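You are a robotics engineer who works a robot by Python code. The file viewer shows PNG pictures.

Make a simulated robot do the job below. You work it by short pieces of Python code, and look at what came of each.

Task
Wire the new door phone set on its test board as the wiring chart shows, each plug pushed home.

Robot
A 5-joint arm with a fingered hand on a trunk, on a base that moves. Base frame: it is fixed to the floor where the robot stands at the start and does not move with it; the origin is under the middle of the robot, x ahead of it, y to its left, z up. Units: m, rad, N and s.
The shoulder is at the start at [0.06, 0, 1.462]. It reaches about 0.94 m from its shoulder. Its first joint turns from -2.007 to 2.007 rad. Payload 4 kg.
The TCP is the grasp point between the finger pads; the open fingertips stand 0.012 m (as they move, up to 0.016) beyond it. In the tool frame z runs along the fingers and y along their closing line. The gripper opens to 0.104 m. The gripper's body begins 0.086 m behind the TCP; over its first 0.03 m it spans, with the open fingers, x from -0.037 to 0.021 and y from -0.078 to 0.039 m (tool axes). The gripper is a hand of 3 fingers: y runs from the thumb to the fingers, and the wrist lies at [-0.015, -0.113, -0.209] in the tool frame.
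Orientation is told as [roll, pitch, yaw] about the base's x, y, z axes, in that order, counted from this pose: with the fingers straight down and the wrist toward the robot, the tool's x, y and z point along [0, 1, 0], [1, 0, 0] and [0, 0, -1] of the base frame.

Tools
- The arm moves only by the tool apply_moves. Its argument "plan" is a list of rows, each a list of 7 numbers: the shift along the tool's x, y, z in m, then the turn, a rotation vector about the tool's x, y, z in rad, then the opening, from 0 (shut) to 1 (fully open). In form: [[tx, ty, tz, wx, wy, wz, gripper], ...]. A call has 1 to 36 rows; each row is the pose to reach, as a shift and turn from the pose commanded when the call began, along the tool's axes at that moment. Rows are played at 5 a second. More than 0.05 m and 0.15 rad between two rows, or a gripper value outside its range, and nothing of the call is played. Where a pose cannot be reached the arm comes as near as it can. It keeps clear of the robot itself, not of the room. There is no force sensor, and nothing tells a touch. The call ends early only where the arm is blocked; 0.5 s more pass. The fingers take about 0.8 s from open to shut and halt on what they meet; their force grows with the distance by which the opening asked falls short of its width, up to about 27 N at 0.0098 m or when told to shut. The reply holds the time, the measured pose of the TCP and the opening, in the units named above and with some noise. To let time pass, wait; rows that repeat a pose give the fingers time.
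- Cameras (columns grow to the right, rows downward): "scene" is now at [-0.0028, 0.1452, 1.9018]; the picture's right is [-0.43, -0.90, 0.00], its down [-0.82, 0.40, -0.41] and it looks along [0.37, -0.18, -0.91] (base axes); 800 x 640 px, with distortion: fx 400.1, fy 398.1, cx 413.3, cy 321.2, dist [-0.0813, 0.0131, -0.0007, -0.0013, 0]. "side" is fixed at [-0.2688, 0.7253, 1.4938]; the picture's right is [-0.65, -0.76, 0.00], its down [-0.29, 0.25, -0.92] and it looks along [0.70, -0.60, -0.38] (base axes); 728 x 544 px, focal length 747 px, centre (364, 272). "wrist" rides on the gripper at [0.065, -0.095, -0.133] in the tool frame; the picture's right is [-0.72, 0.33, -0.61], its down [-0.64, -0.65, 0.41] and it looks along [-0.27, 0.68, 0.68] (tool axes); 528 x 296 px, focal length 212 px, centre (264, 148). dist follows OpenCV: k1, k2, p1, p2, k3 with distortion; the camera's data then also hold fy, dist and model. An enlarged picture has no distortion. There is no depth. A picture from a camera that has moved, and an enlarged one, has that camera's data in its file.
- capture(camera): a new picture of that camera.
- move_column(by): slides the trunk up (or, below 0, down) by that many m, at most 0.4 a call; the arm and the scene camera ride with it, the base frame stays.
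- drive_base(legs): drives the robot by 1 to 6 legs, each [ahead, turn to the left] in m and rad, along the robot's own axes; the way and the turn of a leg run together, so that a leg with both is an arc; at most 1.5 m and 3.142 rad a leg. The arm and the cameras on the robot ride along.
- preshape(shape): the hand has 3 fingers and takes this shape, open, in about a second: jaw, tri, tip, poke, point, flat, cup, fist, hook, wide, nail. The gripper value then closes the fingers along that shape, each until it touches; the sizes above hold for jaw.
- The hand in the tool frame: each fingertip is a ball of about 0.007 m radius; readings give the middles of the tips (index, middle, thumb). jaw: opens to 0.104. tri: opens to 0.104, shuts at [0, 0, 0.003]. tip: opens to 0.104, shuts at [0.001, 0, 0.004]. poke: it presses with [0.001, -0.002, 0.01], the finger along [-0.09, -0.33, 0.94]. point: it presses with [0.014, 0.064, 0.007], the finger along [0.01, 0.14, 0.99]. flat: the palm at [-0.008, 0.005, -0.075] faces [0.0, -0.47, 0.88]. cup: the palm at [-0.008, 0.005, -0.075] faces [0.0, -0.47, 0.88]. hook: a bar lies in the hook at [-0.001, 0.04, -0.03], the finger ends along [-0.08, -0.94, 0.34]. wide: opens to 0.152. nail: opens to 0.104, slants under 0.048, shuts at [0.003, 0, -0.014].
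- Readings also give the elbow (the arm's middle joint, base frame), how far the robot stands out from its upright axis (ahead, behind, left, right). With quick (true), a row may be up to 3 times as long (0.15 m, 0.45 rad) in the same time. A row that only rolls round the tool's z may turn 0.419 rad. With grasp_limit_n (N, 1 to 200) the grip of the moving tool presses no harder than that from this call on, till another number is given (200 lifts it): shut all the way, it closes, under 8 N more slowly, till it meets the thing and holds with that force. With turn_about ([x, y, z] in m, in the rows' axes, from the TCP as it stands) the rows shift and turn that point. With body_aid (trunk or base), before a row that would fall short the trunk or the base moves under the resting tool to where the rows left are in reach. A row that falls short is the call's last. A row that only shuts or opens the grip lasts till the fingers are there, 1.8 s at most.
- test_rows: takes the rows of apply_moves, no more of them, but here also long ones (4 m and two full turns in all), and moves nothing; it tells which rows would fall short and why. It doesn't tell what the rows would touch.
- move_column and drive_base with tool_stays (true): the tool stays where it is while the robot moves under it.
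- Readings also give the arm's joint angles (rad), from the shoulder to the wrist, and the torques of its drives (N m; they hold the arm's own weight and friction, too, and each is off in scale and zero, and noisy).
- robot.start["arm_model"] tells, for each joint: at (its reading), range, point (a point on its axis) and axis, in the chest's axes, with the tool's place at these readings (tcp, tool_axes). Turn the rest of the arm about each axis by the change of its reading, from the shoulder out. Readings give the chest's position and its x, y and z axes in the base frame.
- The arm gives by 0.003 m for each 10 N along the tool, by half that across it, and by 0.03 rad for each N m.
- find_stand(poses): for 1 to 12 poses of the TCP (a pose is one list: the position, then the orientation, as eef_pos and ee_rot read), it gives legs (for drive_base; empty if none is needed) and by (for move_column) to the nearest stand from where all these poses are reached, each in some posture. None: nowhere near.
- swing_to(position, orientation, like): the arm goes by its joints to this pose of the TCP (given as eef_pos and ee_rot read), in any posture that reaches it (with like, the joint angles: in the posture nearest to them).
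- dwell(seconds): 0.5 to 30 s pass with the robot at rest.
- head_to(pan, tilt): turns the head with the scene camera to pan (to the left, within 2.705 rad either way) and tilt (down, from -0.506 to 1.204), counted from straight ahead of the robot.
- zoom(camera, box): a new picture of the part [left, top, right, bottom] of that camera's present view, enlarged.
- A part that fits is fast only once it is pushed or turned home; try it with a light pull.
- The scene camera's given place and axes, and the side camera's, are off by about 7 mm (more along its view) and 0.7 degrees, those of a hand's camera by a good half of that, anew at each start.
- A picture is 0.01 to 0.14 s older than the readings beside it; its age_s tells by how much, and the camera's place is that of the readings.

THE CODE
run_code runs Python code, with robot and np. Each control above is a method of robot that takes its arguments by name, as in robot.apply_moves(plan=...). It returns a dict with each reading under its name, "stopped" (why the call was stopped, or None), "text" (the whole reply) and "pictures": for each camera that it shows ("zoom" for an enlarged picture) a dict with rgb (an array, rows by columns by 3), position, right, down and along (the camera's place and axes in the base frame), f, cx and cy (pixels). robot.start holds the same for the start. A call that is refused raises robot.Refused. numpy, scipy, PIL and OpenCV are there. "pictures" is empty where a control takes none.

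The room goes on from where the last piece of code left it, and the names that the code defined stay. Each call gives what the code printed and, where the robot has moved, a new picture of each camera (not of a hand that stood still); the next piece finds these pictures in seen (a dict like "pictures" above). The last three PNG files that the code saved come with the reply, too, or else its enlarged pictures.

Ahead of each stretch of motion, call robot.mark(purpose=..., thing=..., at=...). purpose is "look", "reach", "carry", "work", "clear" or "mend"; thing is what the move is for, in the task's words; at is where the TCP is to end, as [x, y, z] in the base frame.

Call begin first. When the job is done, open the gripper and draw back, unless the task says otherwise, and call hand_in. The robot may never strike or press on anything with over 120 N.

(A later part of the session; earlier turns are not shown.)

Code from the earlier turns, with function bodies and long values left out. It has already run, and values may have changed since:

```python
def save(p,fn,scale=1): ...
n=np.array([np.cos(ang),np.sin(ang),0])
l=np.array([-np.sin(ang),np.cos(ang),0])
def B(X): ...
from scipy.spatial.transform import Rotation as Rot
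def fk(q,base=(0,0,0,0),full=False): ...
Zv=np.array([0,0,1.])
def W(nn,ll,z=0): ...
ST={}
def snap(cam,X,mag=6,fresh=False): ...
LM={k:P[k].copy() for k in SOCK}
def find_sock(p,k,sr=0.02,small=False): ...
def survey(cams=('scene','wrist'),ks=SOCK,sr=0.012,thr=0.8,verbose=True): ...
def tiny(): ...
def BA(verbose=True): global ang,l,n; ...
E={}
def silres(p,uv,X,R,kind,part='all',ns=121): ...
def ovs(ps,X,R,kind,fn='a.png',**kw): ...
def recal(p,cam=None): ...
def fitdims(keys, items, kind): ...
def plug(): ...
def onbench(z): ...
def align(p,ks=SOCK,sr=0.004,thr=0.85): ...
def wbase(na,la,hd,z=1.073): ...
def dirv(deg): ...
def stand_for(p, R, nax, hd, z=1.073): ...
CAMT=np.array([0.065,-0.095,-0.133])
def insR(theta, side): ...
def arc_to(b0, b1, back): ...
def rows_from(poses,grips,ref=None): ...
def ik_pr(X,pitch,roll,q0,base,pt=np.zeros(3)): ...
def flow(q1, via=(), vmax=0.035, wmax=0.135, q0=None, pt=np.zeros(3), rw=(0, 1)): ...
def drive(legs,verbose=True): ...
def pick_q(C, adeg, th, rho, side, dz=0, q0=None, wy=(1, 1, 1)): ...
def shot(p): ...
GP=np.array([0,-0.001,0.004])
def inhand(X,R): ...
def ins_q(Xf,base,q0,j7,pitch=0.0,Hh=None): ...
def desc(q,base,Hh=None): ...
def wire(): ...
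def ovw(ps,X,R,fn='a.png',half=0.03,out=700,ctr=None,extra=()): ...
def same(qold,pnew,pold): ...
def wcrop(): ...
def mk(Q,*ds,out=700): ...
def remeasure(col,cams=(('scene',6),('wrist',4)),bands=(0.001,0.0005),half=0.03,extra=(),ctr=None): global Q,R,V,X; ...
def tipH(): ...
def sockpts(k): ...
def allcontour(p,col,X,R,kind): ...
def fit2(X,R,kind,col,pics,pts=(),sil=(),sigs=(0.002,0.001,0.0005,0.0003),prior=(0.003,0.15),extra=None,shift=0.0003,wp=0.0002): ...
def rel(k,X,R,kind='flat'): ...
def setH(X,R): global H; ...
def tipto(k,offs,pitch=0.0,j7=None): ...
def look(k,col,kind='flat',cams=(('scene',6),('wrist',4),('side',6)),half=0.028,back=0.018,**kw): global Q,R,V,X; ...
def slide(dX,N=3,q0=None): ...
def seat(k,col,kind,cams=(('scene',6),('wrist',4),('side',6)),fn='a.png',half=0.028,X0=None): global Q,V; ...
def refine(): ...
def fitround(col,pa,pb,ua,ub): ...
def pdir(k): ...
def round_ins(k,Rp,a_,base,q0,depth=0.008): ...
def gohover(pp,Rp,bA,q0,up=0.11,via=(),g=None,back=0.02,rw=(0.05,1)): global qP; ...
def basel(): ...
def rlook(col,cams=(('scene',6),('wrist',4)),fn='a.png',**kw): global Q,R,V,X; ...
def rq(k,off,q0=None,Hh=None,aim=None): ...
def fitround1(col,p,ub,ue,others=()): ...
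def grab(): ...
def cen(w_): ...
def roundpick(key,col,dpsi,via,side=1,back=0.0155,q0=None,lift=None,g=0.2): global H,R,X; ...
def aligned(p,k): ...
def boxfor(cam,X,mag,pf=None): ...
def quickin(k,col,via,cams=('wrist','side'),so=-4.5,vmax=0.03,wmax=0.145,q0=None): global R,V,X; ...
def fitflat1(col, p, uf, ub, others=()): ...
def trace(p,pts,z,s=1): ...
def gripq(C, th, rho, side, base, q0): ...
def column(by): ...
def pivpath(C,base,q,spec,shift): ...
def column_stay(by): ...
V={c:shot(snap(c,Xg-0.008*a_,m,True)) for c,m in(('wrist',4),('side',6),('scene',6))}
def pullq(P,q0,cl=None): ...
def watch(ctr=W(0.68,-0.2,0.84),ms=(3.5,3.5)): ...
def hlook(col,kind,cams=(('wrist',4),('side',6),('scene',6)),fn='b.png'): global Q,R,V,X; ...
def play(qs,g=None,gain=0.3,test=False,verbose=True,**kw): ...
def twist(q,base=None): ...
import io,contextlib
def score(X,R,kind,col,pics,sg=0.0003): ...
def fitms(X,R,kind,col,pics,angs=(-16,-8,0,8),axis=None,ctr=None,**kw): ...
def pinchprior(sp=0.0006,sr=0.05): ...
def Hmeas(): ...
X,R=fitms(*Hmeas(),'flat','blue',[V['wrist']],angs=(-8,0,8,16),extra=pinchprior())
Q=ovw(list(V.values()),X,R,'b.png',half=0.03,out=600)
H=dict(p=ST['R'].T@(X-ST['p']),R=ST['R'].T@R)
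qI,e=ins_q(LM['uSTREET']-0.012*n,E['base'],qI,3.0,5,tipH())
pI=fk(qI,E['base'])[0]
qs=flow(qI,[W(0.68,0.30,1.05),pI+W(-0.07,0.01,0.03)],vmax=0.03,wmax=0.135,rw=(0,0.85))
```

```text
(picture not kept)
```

```python
r=play(qs,0,gain=0.3)
def look2(k,col,kind='flat',cams=(('scene',6),('wrist',4),('side',6)),angs=(-6,0,6),half=0.028,back=0.018,**kw):
    global V,X,R,Q
    survey(('wrist','scene'),sr=0.005,verbose=False);BA(False)
    X,R=plug();V={c:snap(c,X,m,True) for c,m in cams};V={c:shot(p) for c,p in V.items() if p is not None}
    X,R=fitms(X,R,kind,col,list(V.values()),angs=angs,**kw);v=rel(k,X,R,kind);inhand(X,R)
    if kind=='flat': Q=ovw(list(V.values()),X,R,half=half,out=600,extra=sockpts(k),ctr=LM[k]-back*n)
    else: Q=ovs(list(V.values()),X,R,kind,half=half,out=600,ctr=LM[k]-back*n)
    return v
v=look2('uSTREET','blue')
```

```text
t 253.9 pos(n,l,z) [0.825  0.2528 0.8427] err mm [ 0.3  1.8 -4.3] rot [-0.003 -0.003  0.002] w 0.0083 tq [  0.47 -21.44  -6.68  -0.71  -0.19] chest [0.1201, -0.1494, 1.0641]
-6 253 face(n,l,z) [0.8331 0.2553 0.8433] yaw -2.8 pitch 6.8 roll 2.4 N [72, 110, 38] sd [0.09 0.13 0.17] [1.2 0.6 0.5] rms 0.35
0 252 face(n,l,z) [0.8331 0.2553 0.8433] yaw -2.9 pitch 7.1 roll 2.4 N [75, 69, 39] sd [0.09 0.13 0.17] [1.2 0.7 0.5] rms 0.3
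6 252 face(n,l,z) [0.8331 0.2554 0.8433] yaw -2.9 pitch 7.0 roll 2.0 N [62, 58, 37] sd [0.09 0.13 0.18] [1.3 0.8 0.5] rms 0.17
tip - socket (n,l,z) mm [-13.24  -0.11  -4.99]
in hand face [ 0.0033 -0.0002  0.0078] theta 47.3 psi -2.5 roll 2.8 centre [-0.0051  0.0003 -0.0014]
at 254 s; pictures: scene, wrist, side, a.png
```

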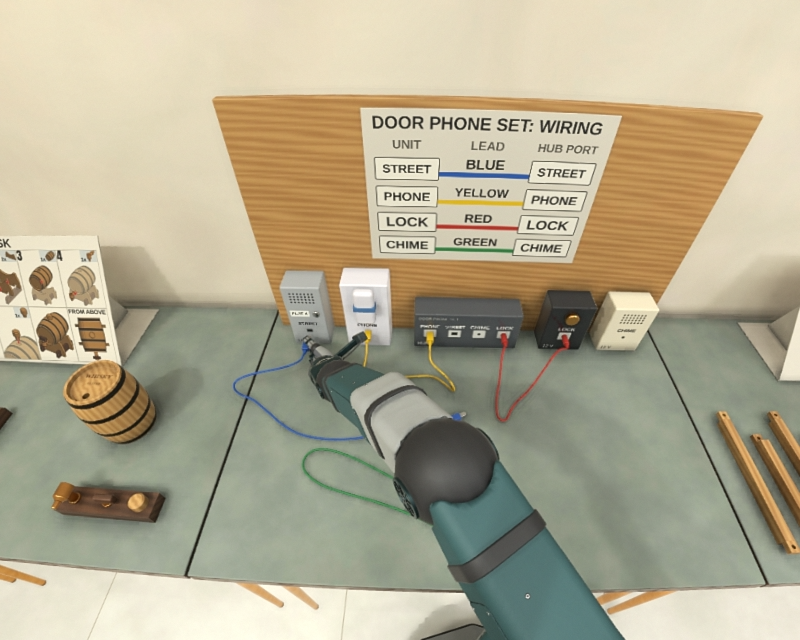

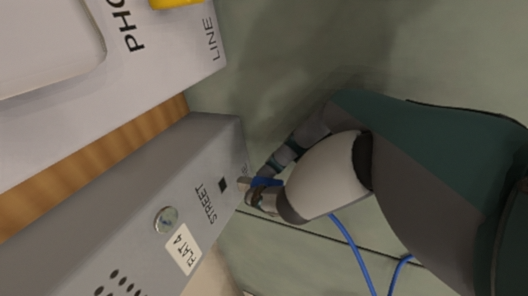

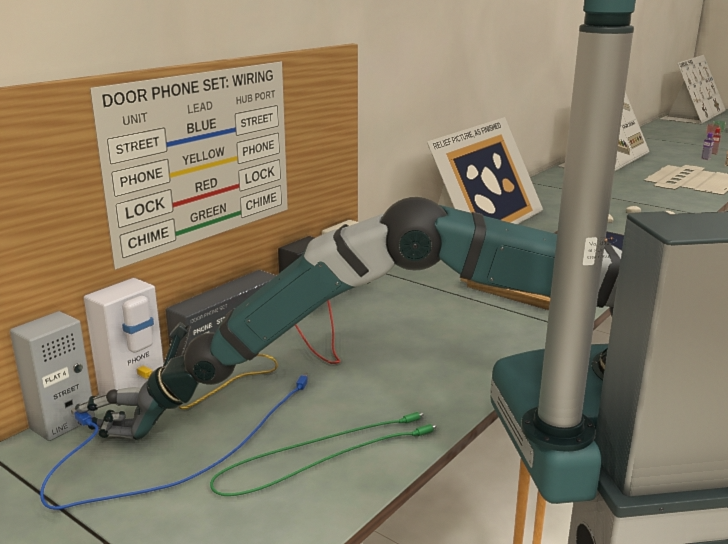

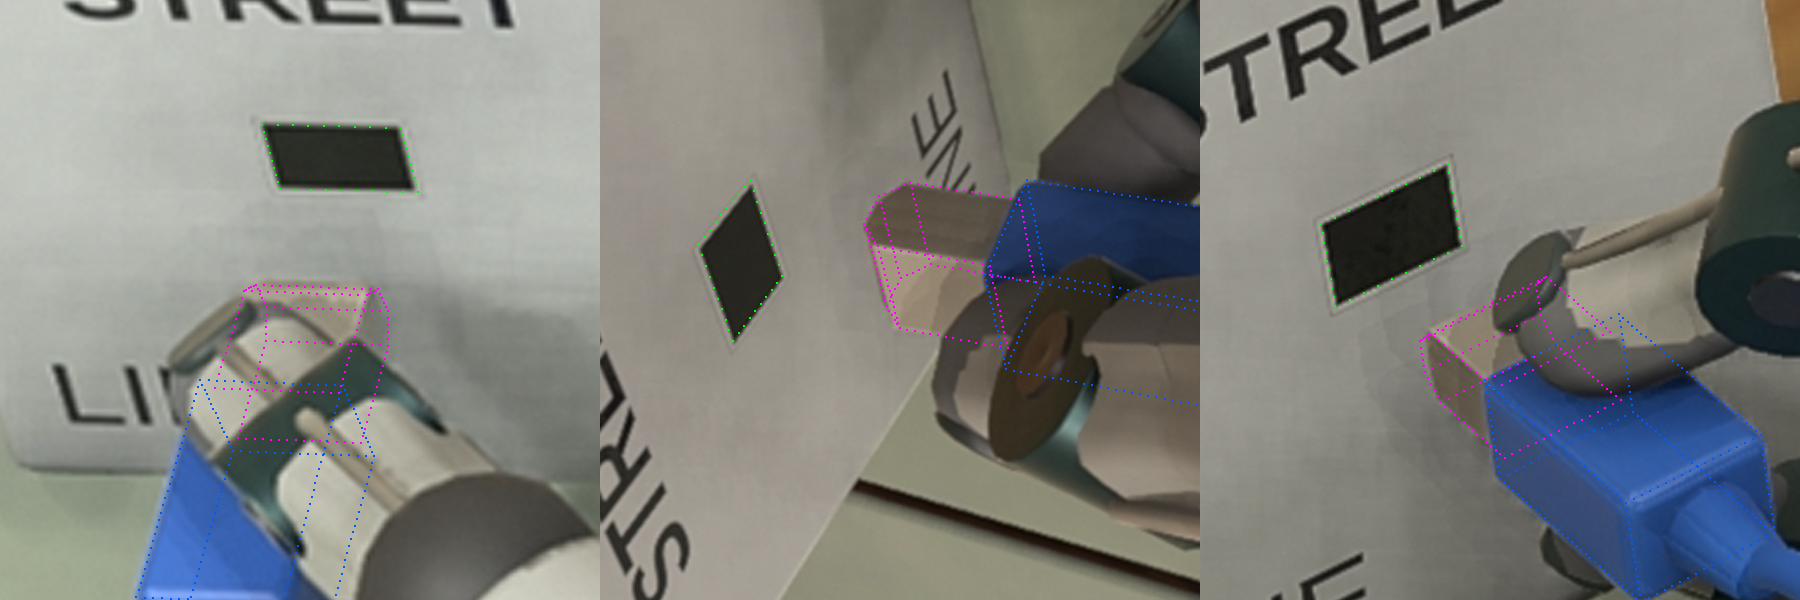

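```python
setH(X,R)
qs=tipto('uSTREET',[(-10,0,-1.5),(-6,0,0.3),(-3,0,0.5)],pitch=5.5,j7=3.0);print(desc(qs[-1],E['base']))
r=play(qs,0,gain=0)
v=look2('uSTREET','blue',angs=(0,))
```

```text
{'yaw': -3.2, 'pitch': 5.5, 'roll': 3.3, 'reach': 0.642, 'q': array([-1.364,  1.196,  1.02 ,  0.029,  3.   ])}
t 254.7 pos(n,l,z) [0.8348 0.2517 0.8486] err mm [-0.2 -0.2 -3.2] rot [-0.002  0.     0.   ] w 0.0083 tq [  0.5  -22.35  -6.19  -0.79  -0.16] chest [0.1202, -0.1494, 1.0641]
0 198 face(n,l,z) [0.8422 0.256  0.8473] yaw -2.9 pitch 4.8 roll 1.4 N [63, 117, 37] sd [0.09 0.16 0.2 ] [1.3 0.7 0.5] rms 0.33
tip - socket (n,l,z) mm [-4.04  0.45 -1.48]
in hand face [0.0013 0.0012 0.0085] theta 47.6 psi -2.0 roll 4.7 centre [-0.0071  0.0016 -0.0007]
at 255 s; pictures: scene, wrist, side, a.png
```

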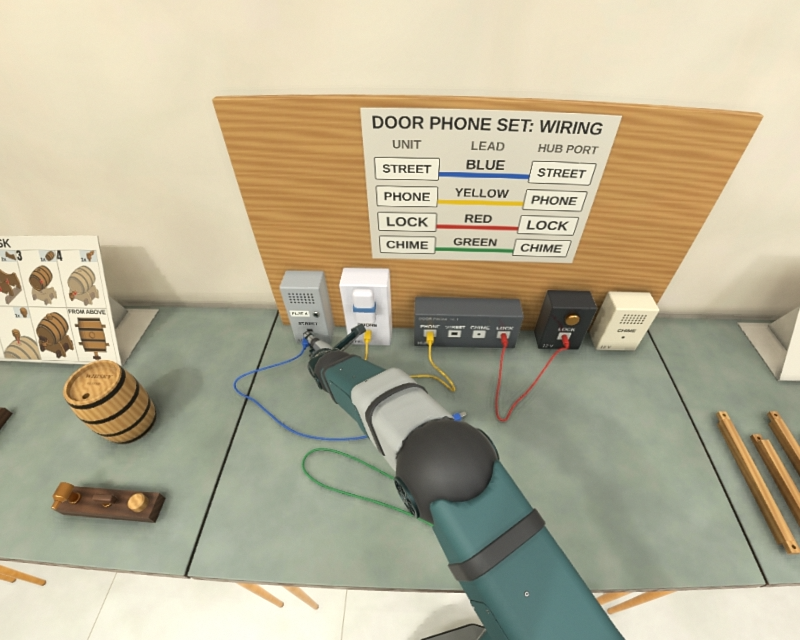

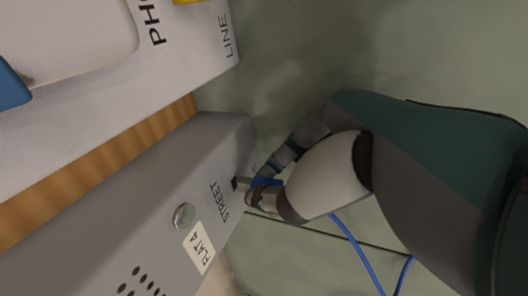

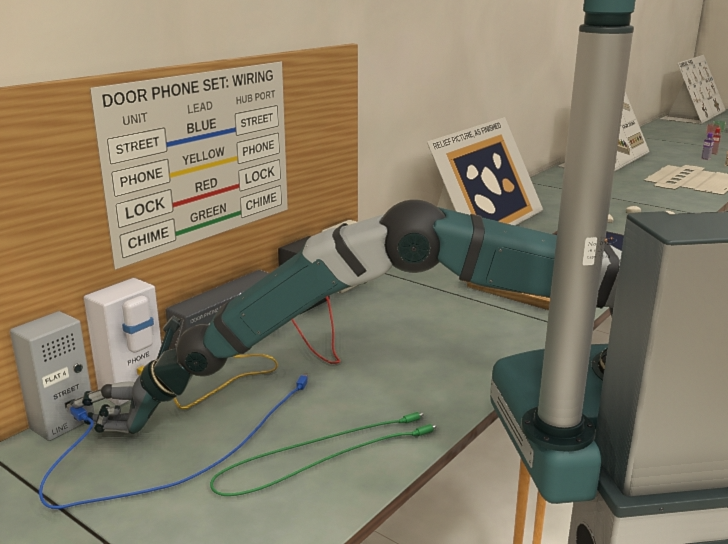

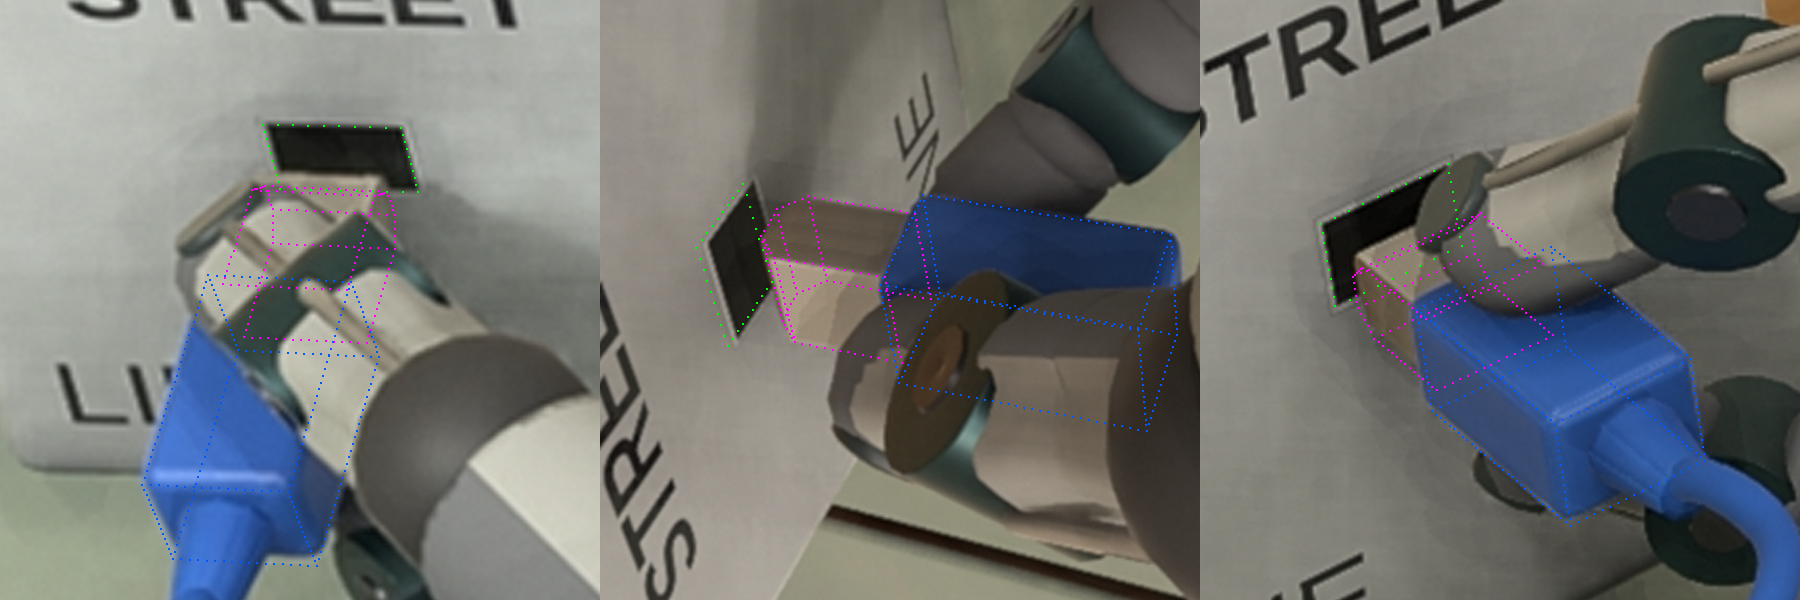

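```python
for c in V:
    uv,sc_,Xs=find_sock(V[c],'uSTREET',0.004,small=True);print(c,round(sc_,2),B(Xs-LM['uSTREET']) if 0 else ((Xs-LM['uSTREET'])@np.c_[n,l,Zv]*1e3).round(2))
X1,R1=fit2(X+W(0,0,0.0013),R,'flat','blue',[V['scene'],V['side']],sigs=(0.001,0.0005,0.0003));rel('uSTREET',X1,R1)
Q=ovw(list(V.values()),X1,R1,half=0.022,out=600,extra=sockpts('uSTREET'),ctr=LM['uSTREET']-0.014*n)
```

```text
scene 0.73 [ 0.   -0.25  0.65]
wrist 0.77 [ 0.    0.83 -1.59]
side 0.59 [ 0.   -0.04  0.14]
face(n,l,z) [0.8429 0.2559 0.848 ] yaw -3.0 pitch 5.4 roll 3.3 N [92, 52] sd [0.15 0.13 0.25] [1.1 0.8 0.4] rms 0.2
tip - socket (n,l,z) mm [-3.42  0.35 -0.58]
at 255 s; pictures: a.png
```

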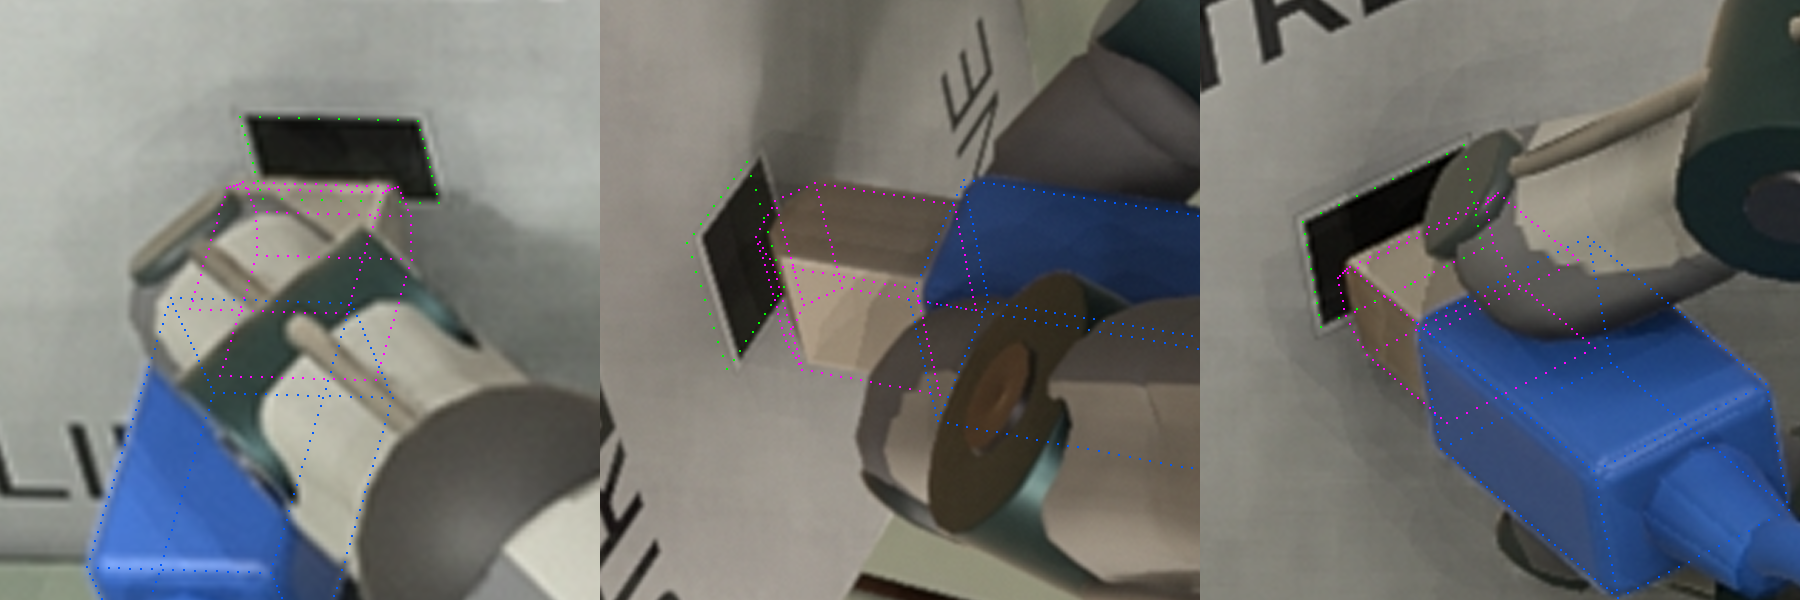

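```python
setH(X1+W(0,-0.0002,0.0003),R1)
robot.mark(purpose='work',thing='push the blue plug into the STREET unit',at=[float(x) for x in LM['uSTREET']-0.008*n])
qs=[tipto('uSTREET',[(d,0,0.1)],pitch=p_,j7=3.0)[0] for d,p_ in((-1,5.2),(1,5),(3,4.5),(5,3.5),(7,2.5),(9,1.5))]
r=play(qs,0,gain=0)
v=look2('uSTREET','blue',cams=(('scene',6),('side',6)),angs=(0,),back=0.012)
```

```text
t 256.4 pos(n,l,z) [0.8428 0.2521 0.851 ] err mm [-4.8 -0.1 -2.8] rot [ 0.001  0.004 -0.004] w 0.0073 tq [  3.92 -22.98  -7.91  -1.22  -0.13] chest [0.1205, -0.148, 1.0622]
0 152 face(n,l,z) [0.8524 0.2547 0.8494] yaw 1.6 pitch 2.2 roll 1.9 N [86, 48] sd [0.17 0.13 0.25] [0.8 0.9 0.5] rms 0.2
tip - socket (n,l,z) mm [6.18 0.15 0.06]
in hand face [0.0039 0.0009 0.0093] theta 52.4 psi -4.3 roll 6.8 centre [-0.0037  0.0018 -0.0005]
at 257 s; pictures: scene, wrist, side, a.png
```

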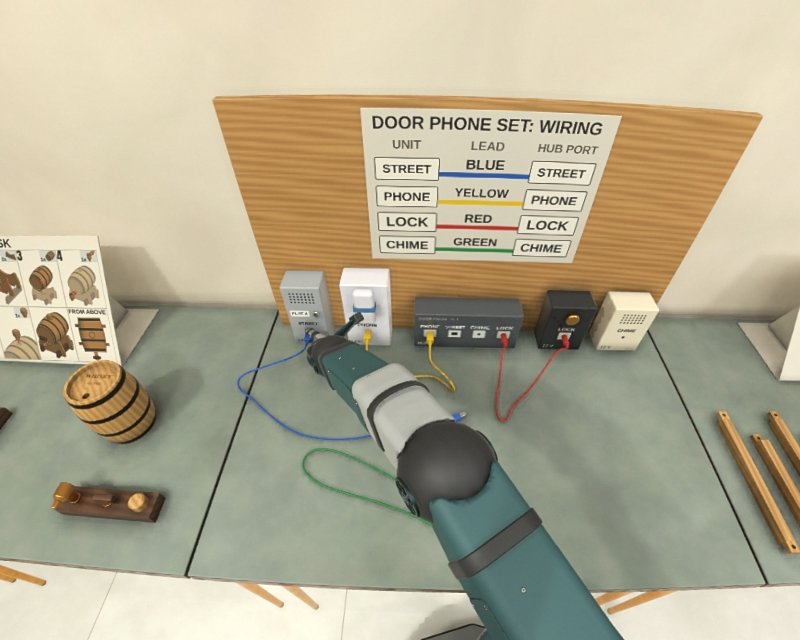

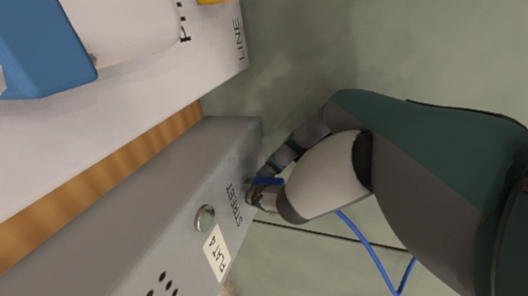

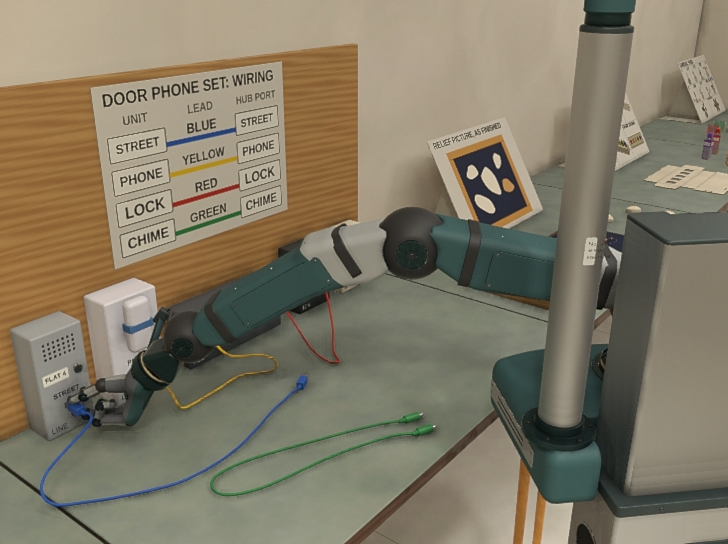

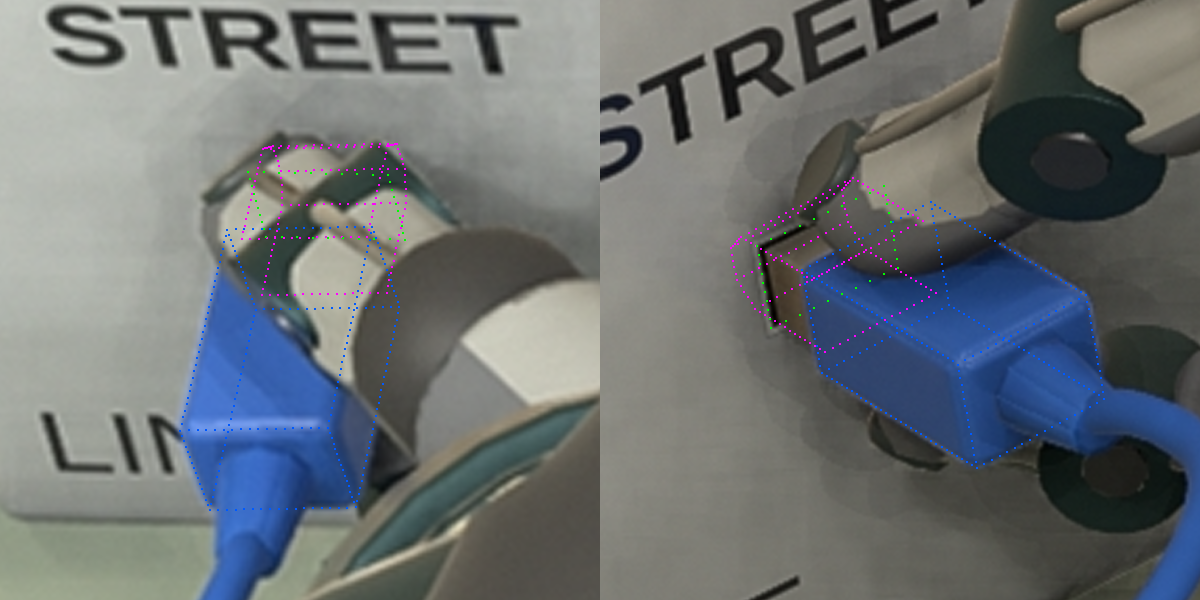

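```python
qs=[tipto('uSTREET',[(d,0,0.1)],pitch=p_,j7=3.0)[0] for d,p_ in((11,1),(13,0.5),(14.5,0.5))]
r=play(qs,0,gain=0,grasp_limit_n=25)
def look3(k,col,X0,R0_,kind='flat',cams=(('scene',6),('side',6)),half=0.025,back=0.012,ds=(0,)):
    global V,X,R,Q
    survey(('scene',),sr=0.005,verbose=False);BA(False)
    V={c:snap(c,LM[k]-0.012*n,m,True) for c,m in cams};V={c:shot(p) for c,p in V.items() if p is not None};best=None
    for d in ds:
        with contextlib.redirect_stdout(io.StringIO()) as b: Xn,Rn=fit2(X0+d*1e-3*n,R0_,kind,col,list(V.values()))
        s=score(Xn,Rn,kind,col,list(V.values()))
        if best is None or s>best[0]: best=(s,Xn,Rn,b.getvalue())
    s,X,R,tx=best;print(round(s),tx.strip());v=rel(k,X,R,kind);inhand(X,R)
    if kind=='flat': Q=ovw(list(V.values()),X,R,half=half,out=600,extra=sockpts(k),ctr=LM[k]-back*n)
    else: Q=ovs(list(V.values()),X,R,kind,half=half,out=600,ctr=LM[k]-back*n)
    return v
v=look3('uSTREET','blue',X,R,ds=(0,2,4),cams=(('scene',6),('side',6)))
save(snap('wrist',LM['uSTREET']-0.01*n,4,True),'b.png',1.5)
```

```text
t 257.4 pos(n,l,z) [0.8474 0.2524 0.8501] err mm [-5.8  0.1 -4.1] rot [-0.001  0.002  0.008] w 0.0071 tq [  3.64 -24.5   -8.47  -2.04  -0.1 ] chest [0.1191, -0.1497, 1.0634]
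120 face(n,l,z) [0.8541 0.2552 0.8497] yaw 0.0 pitch 2.1 roll 0.8 N [67, 57] sd [0.18 0.13 0.26] [1.3 0.8 0.4] rms 0.33
tip - socket (n,l,z) mm [7.85 0.16 0.37]
in hand face [ 0.0021 -0.0004  0.0069] theta 50.2 psi -4.8 roll 8.8 centre [-0.0058  0.0006 -0.0027]
at 257 s; pictures: scene, wrist, side, a.png, b.png
```

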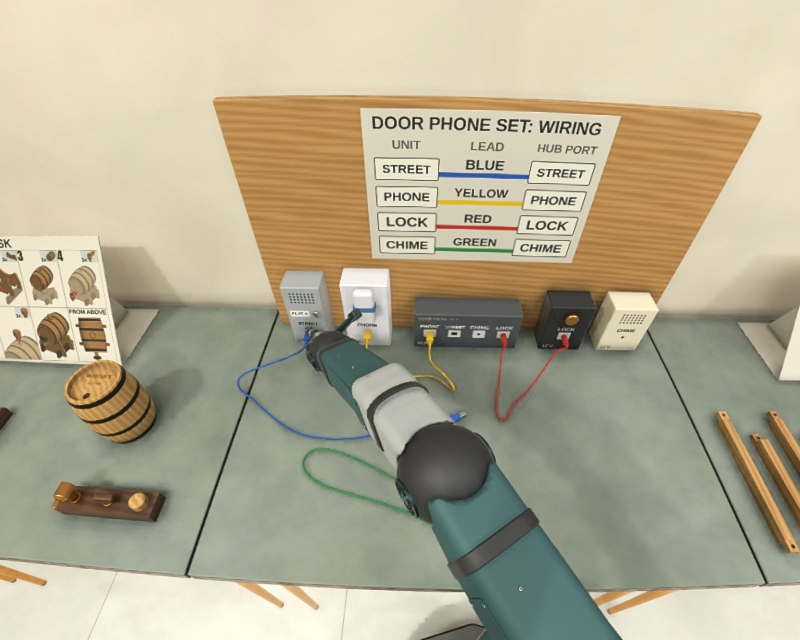

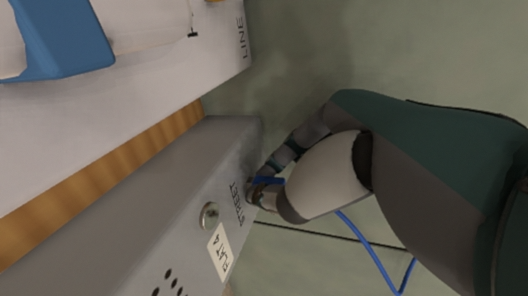

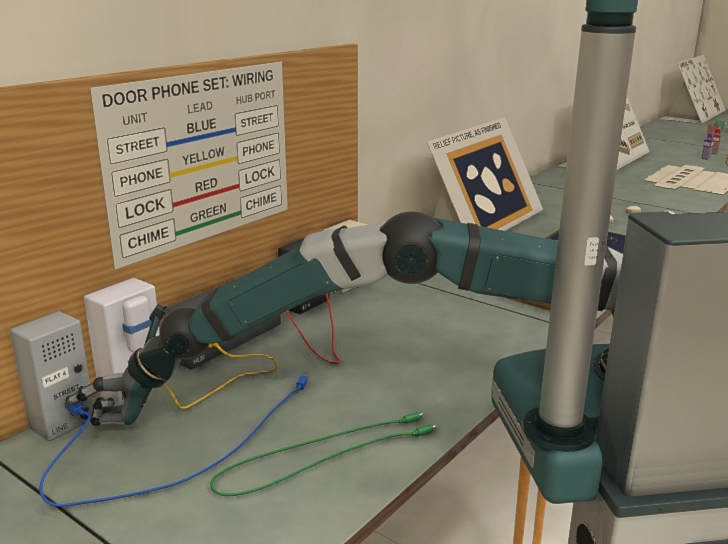

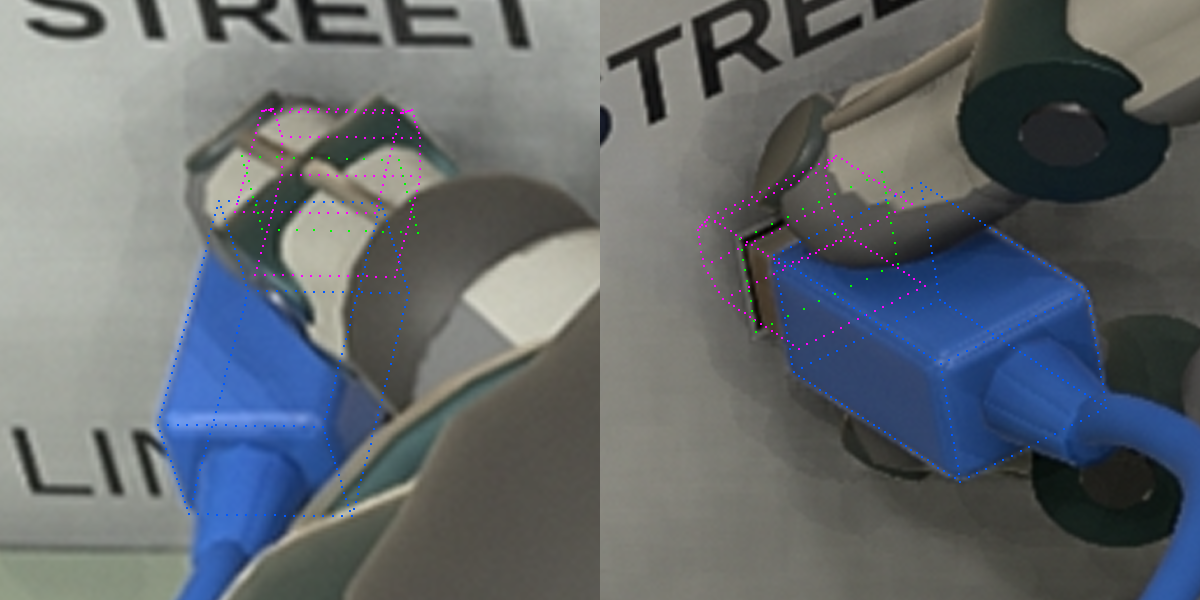

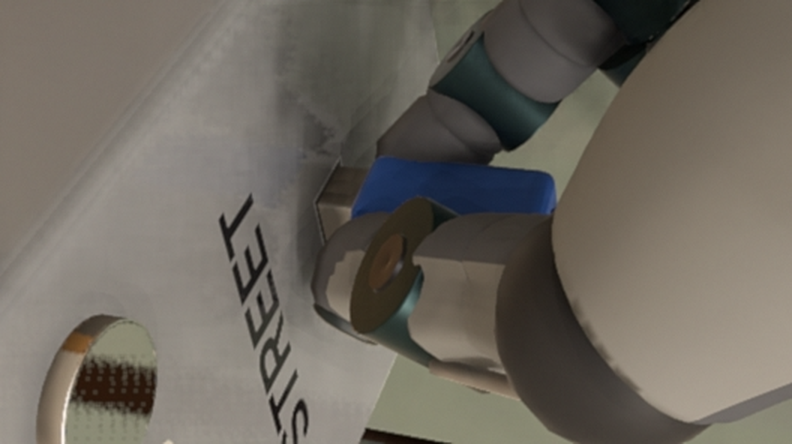

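```python
robot.mark(purpose='work',thing='shift the pinch back on the blue plug to push it home',at=[float(x) for x in ST['p']-0.012*n])
qs=[tipto('uSTREET',[(d,0,0.1)],pitch=0.5,j7=3.0)[0] for d in (10,9,9,3,-3.5)]
r=play(qs,[0,0,0.17,0.17,0.17],gain=0)
v=look3('uSTREET','blue',X,R,ds=(-2,0,1),cams=(('scene',6),('side',6),('wrist',4)))
print('GP in plug frame',R.T@(ST['p']+ST['R']@GP-X),r['fingertips'])
```

```text
t 259.4 pos(n,l,z) [0.8335 0.2521 0.8498] err mm [-1.8 -0.1 -4.4] rot [-0. -0.  0.] w 0.0178 tq [  0.84 -21.64  -6.59  -0.53  -0.19] chest [0.1201, -0.1492, 1.0635]
183 face(n,l,z) [0.8547 0.2552 0.8502] yaw -0.1 pitch 3.3 roll 0.7 N [67, 67, 79] sd [0.08 0.1  0.16] [1.1 0.5 0.3] rms 0.35
tip - socket (n,l,z) mm [8.44 0.04 1.13]
in hand face [ 0.0113 -0.0019  0.0182] theta 49.7 psi -5.8 roll 8.9 centre [ 0.0032 -0.0006  0.0087]
GP in plug frame [-0.0181  0.0004 -0.001 ] [[-0.0002, 0.0163, 0.0033], [-0.0093, -0.0033, -0.0517], [0.0015, -0.0155, 0.0036]]
at 259 s; pictures: scene, wrist, side, a.png
```

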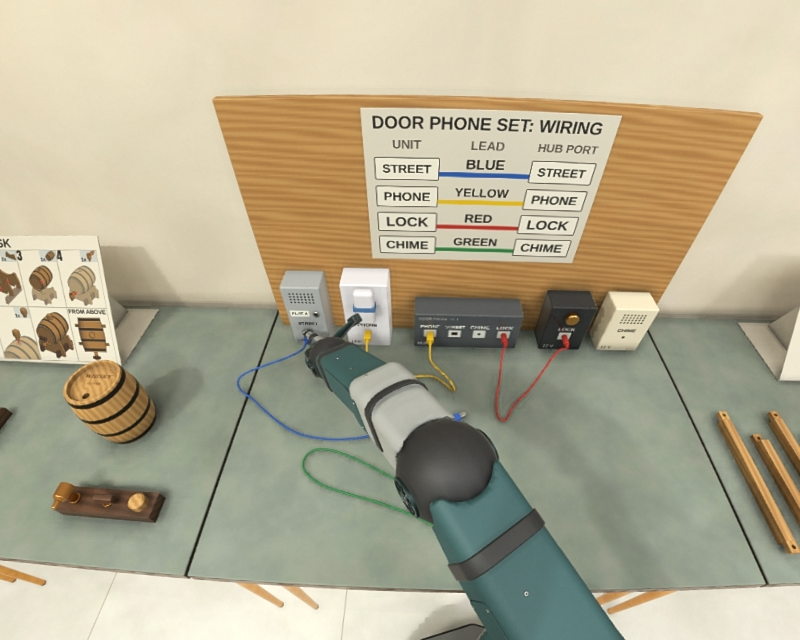

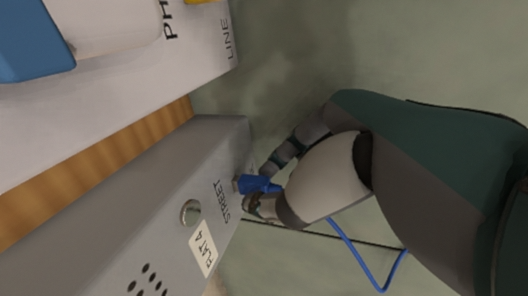

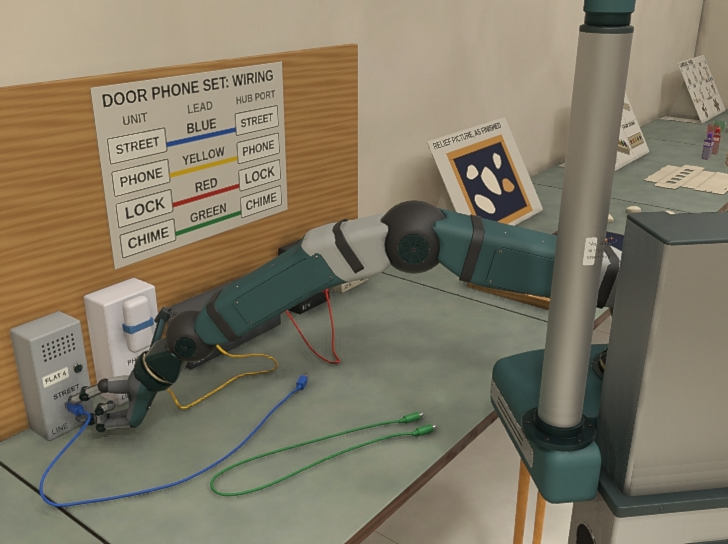

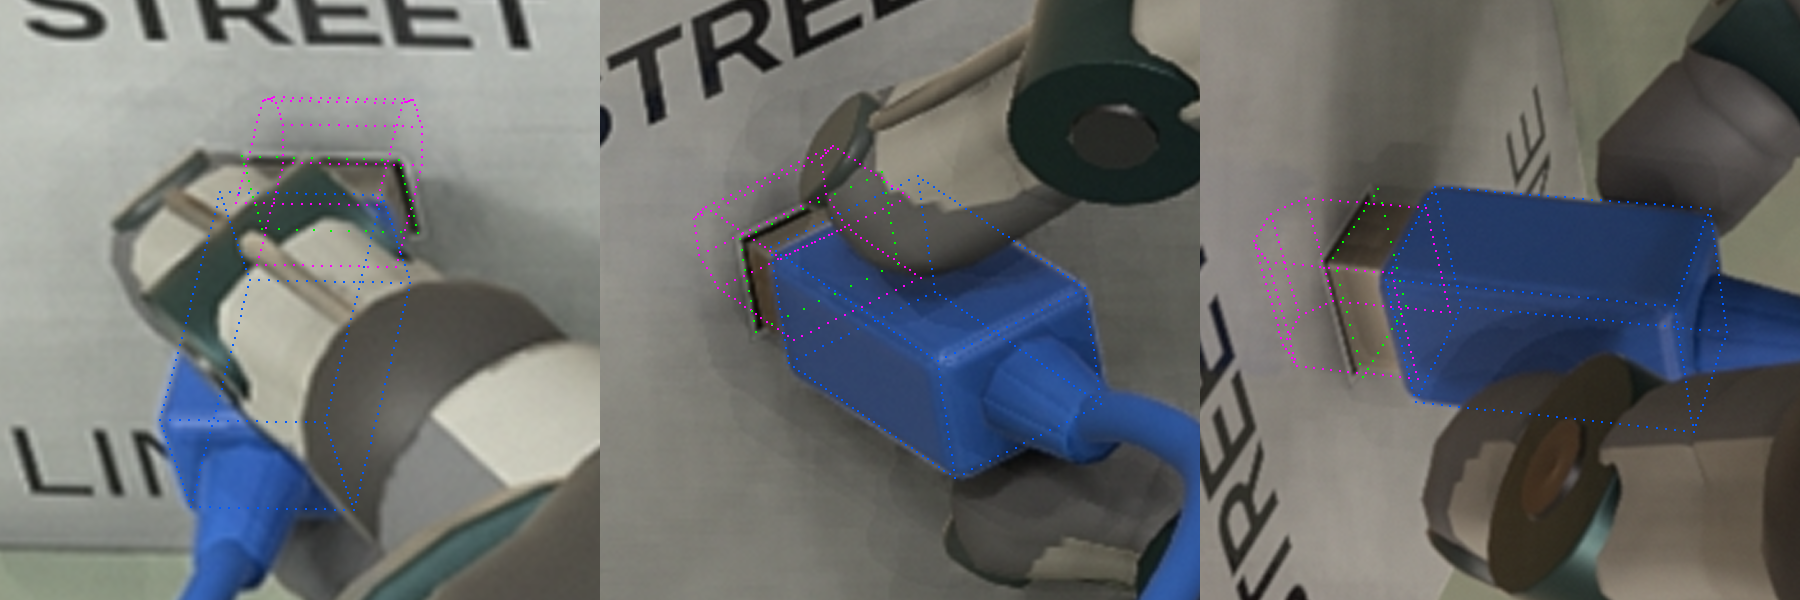

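```python
robot.mark(purpose='work',thing='push the blue plug home in the STREET unit',at=[float(x) for x in ST['p']+0.006*n])
qs=[E['q']]+[tipto('uSTREET',[(d,0,0.1)],pitch=0.5,j7=3.0)[0] for d in (-3,0.5,4,7.5,10.5)]
r=play(qs,0,gain=0,grasp_limit_n=25)
v=look3('uSTREET','blue',X,R,ds=(1,3,4.5),cams=(('scene',6),('side',6)))
save(snap('wrist',LM['uSTREET']-0.01*n,4,True),'b.png',1.5)
```

```text
t 261.3 pos(n,l,z) [0.8389 0.2526 0.8509] err mm [-10.3   0.1  -3.3] rot [-0.003  0.003  0.003] w 0.0095 tq [  9.74 -24.34 -10.14  -2.78   0.08] chest [0.1179, -0.1495, 1.0627]
149 face(n,l,z) [0.8553 0.2549 0.8497] yaw 1.9 pitch 3.7 roll 1.3 N [73, 75] sd [0.14 0.12 0.22] [1.1 0.7 0.4] rms 0.2
tip - socket (n,l,z) mm [9.03 0.19 0.68]
in hand face [ 0.0085 -0.      0.0143] theta 51.9 psi -6.8 roll 8.3 centre [0.0008 0.0014 0.0045]
at 261 s; pictures: scene, wrist, side, a.png, b.png
```

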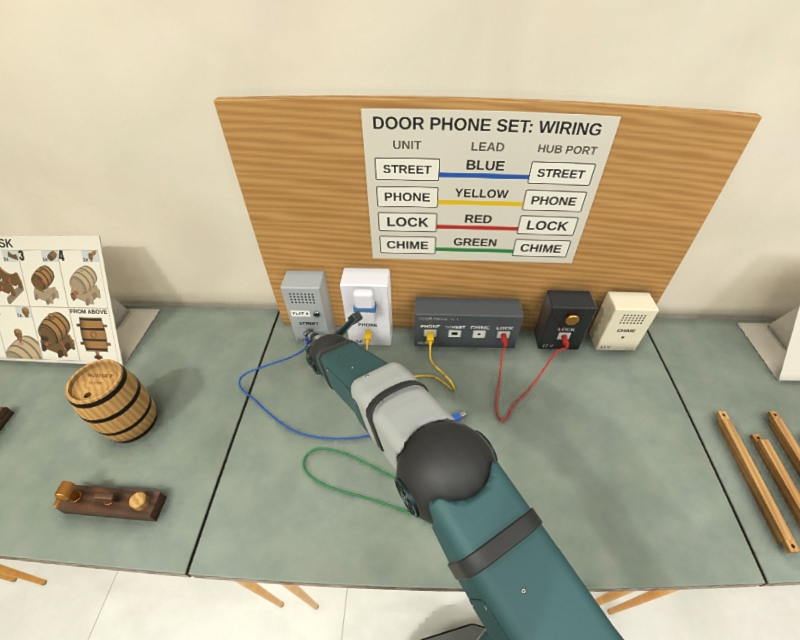

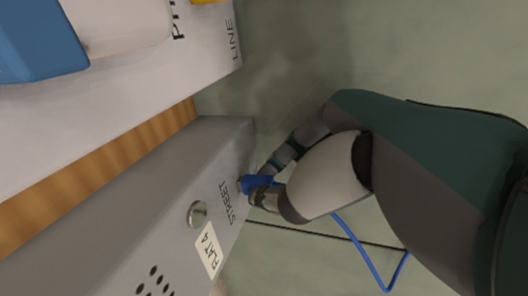

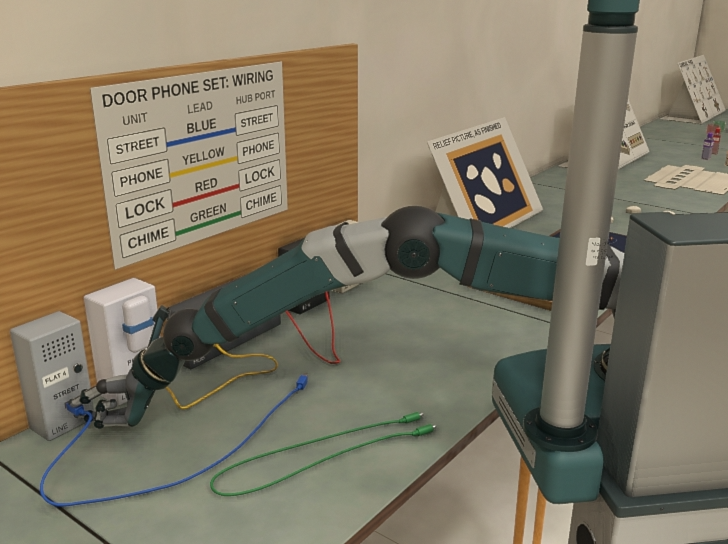

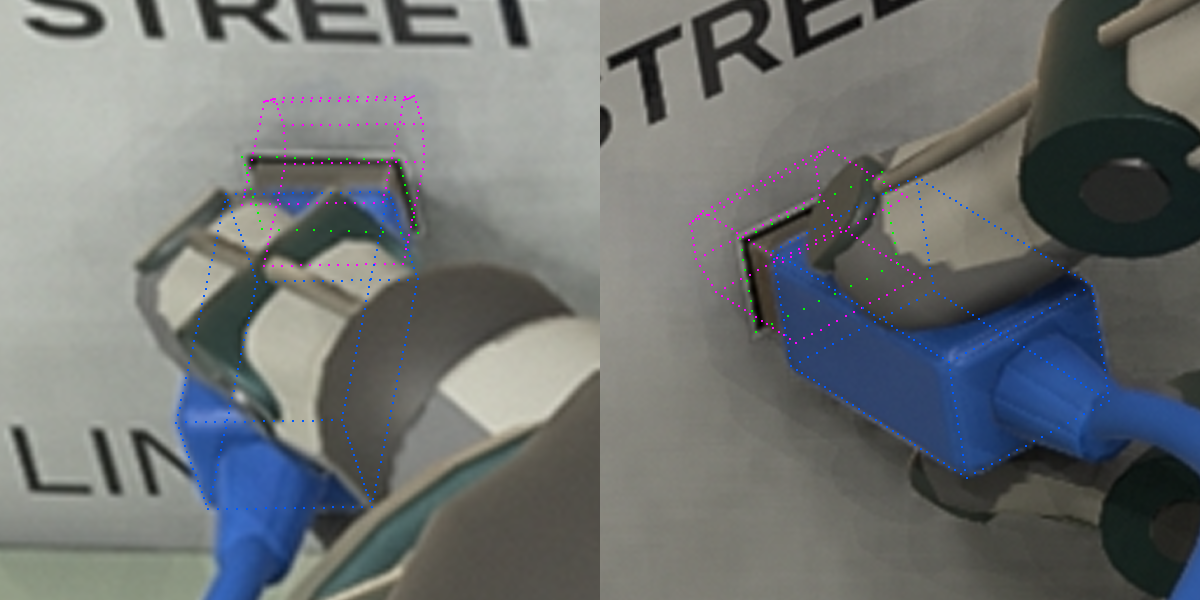

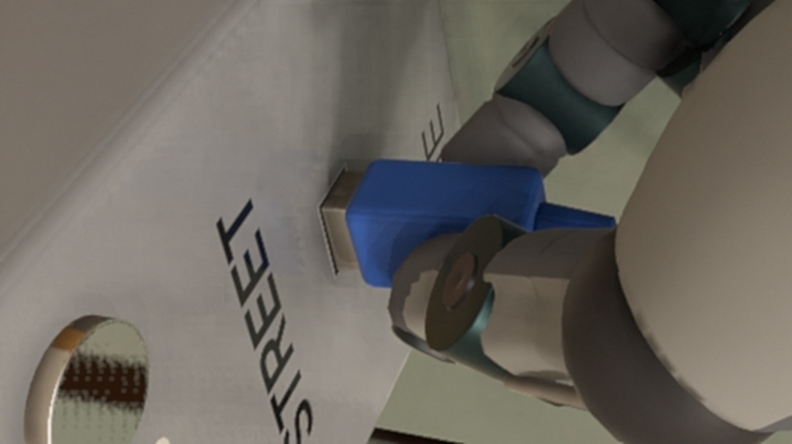

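```python
qs=[tipto('uSTREET',[o],pitch=p_,j7=3.0)[0] for o,p_ in(((9.5,0.5,1.2),1.0),((10.5,0.8,2.0),1.5),((12,0.8,2.0),1.5),((13,0.8,1.8),1.5))]
r=play(qs,0,gain=0)
v=look3('uSTREET','blue',X,R,ds=(0,2,3.8),cams=(('scene',6),('side',6)))
save(snap('wrist',LM['uSTREET']-0.01*n,4,True),'b.png',1.5)
```

```text
t 262.1 pos(n,l,z) [0.8426 0.2539 0.8518] err mm [-9.   0.6 -3.7] rot [-0.006  0.006  0.004] w 0.0096 tq [  7.43 -24.88 -10.97  -2.67  -0.04] chest [0.1189, -0.1501, 1.0634]
150 face(n,l,z) [0.8593 0.2552 0.8496] yaw -0.0 pitch 3.1 roll 3.2 N [83, 81] sd [0.13 0.1  0.21] [1.  0.6 0.3] rms 0.22
tip - socket (n,l,z) mm [13.02 -0.05  0.43]
in hand face [0.0093 0.0014 0.014 ] theta 50.3 psi -5.1 roll 6.0 centre [0.0014 0.0025 0.0044]
at 262 s; pictures: scene, wrist, side, a.png, b.png
```

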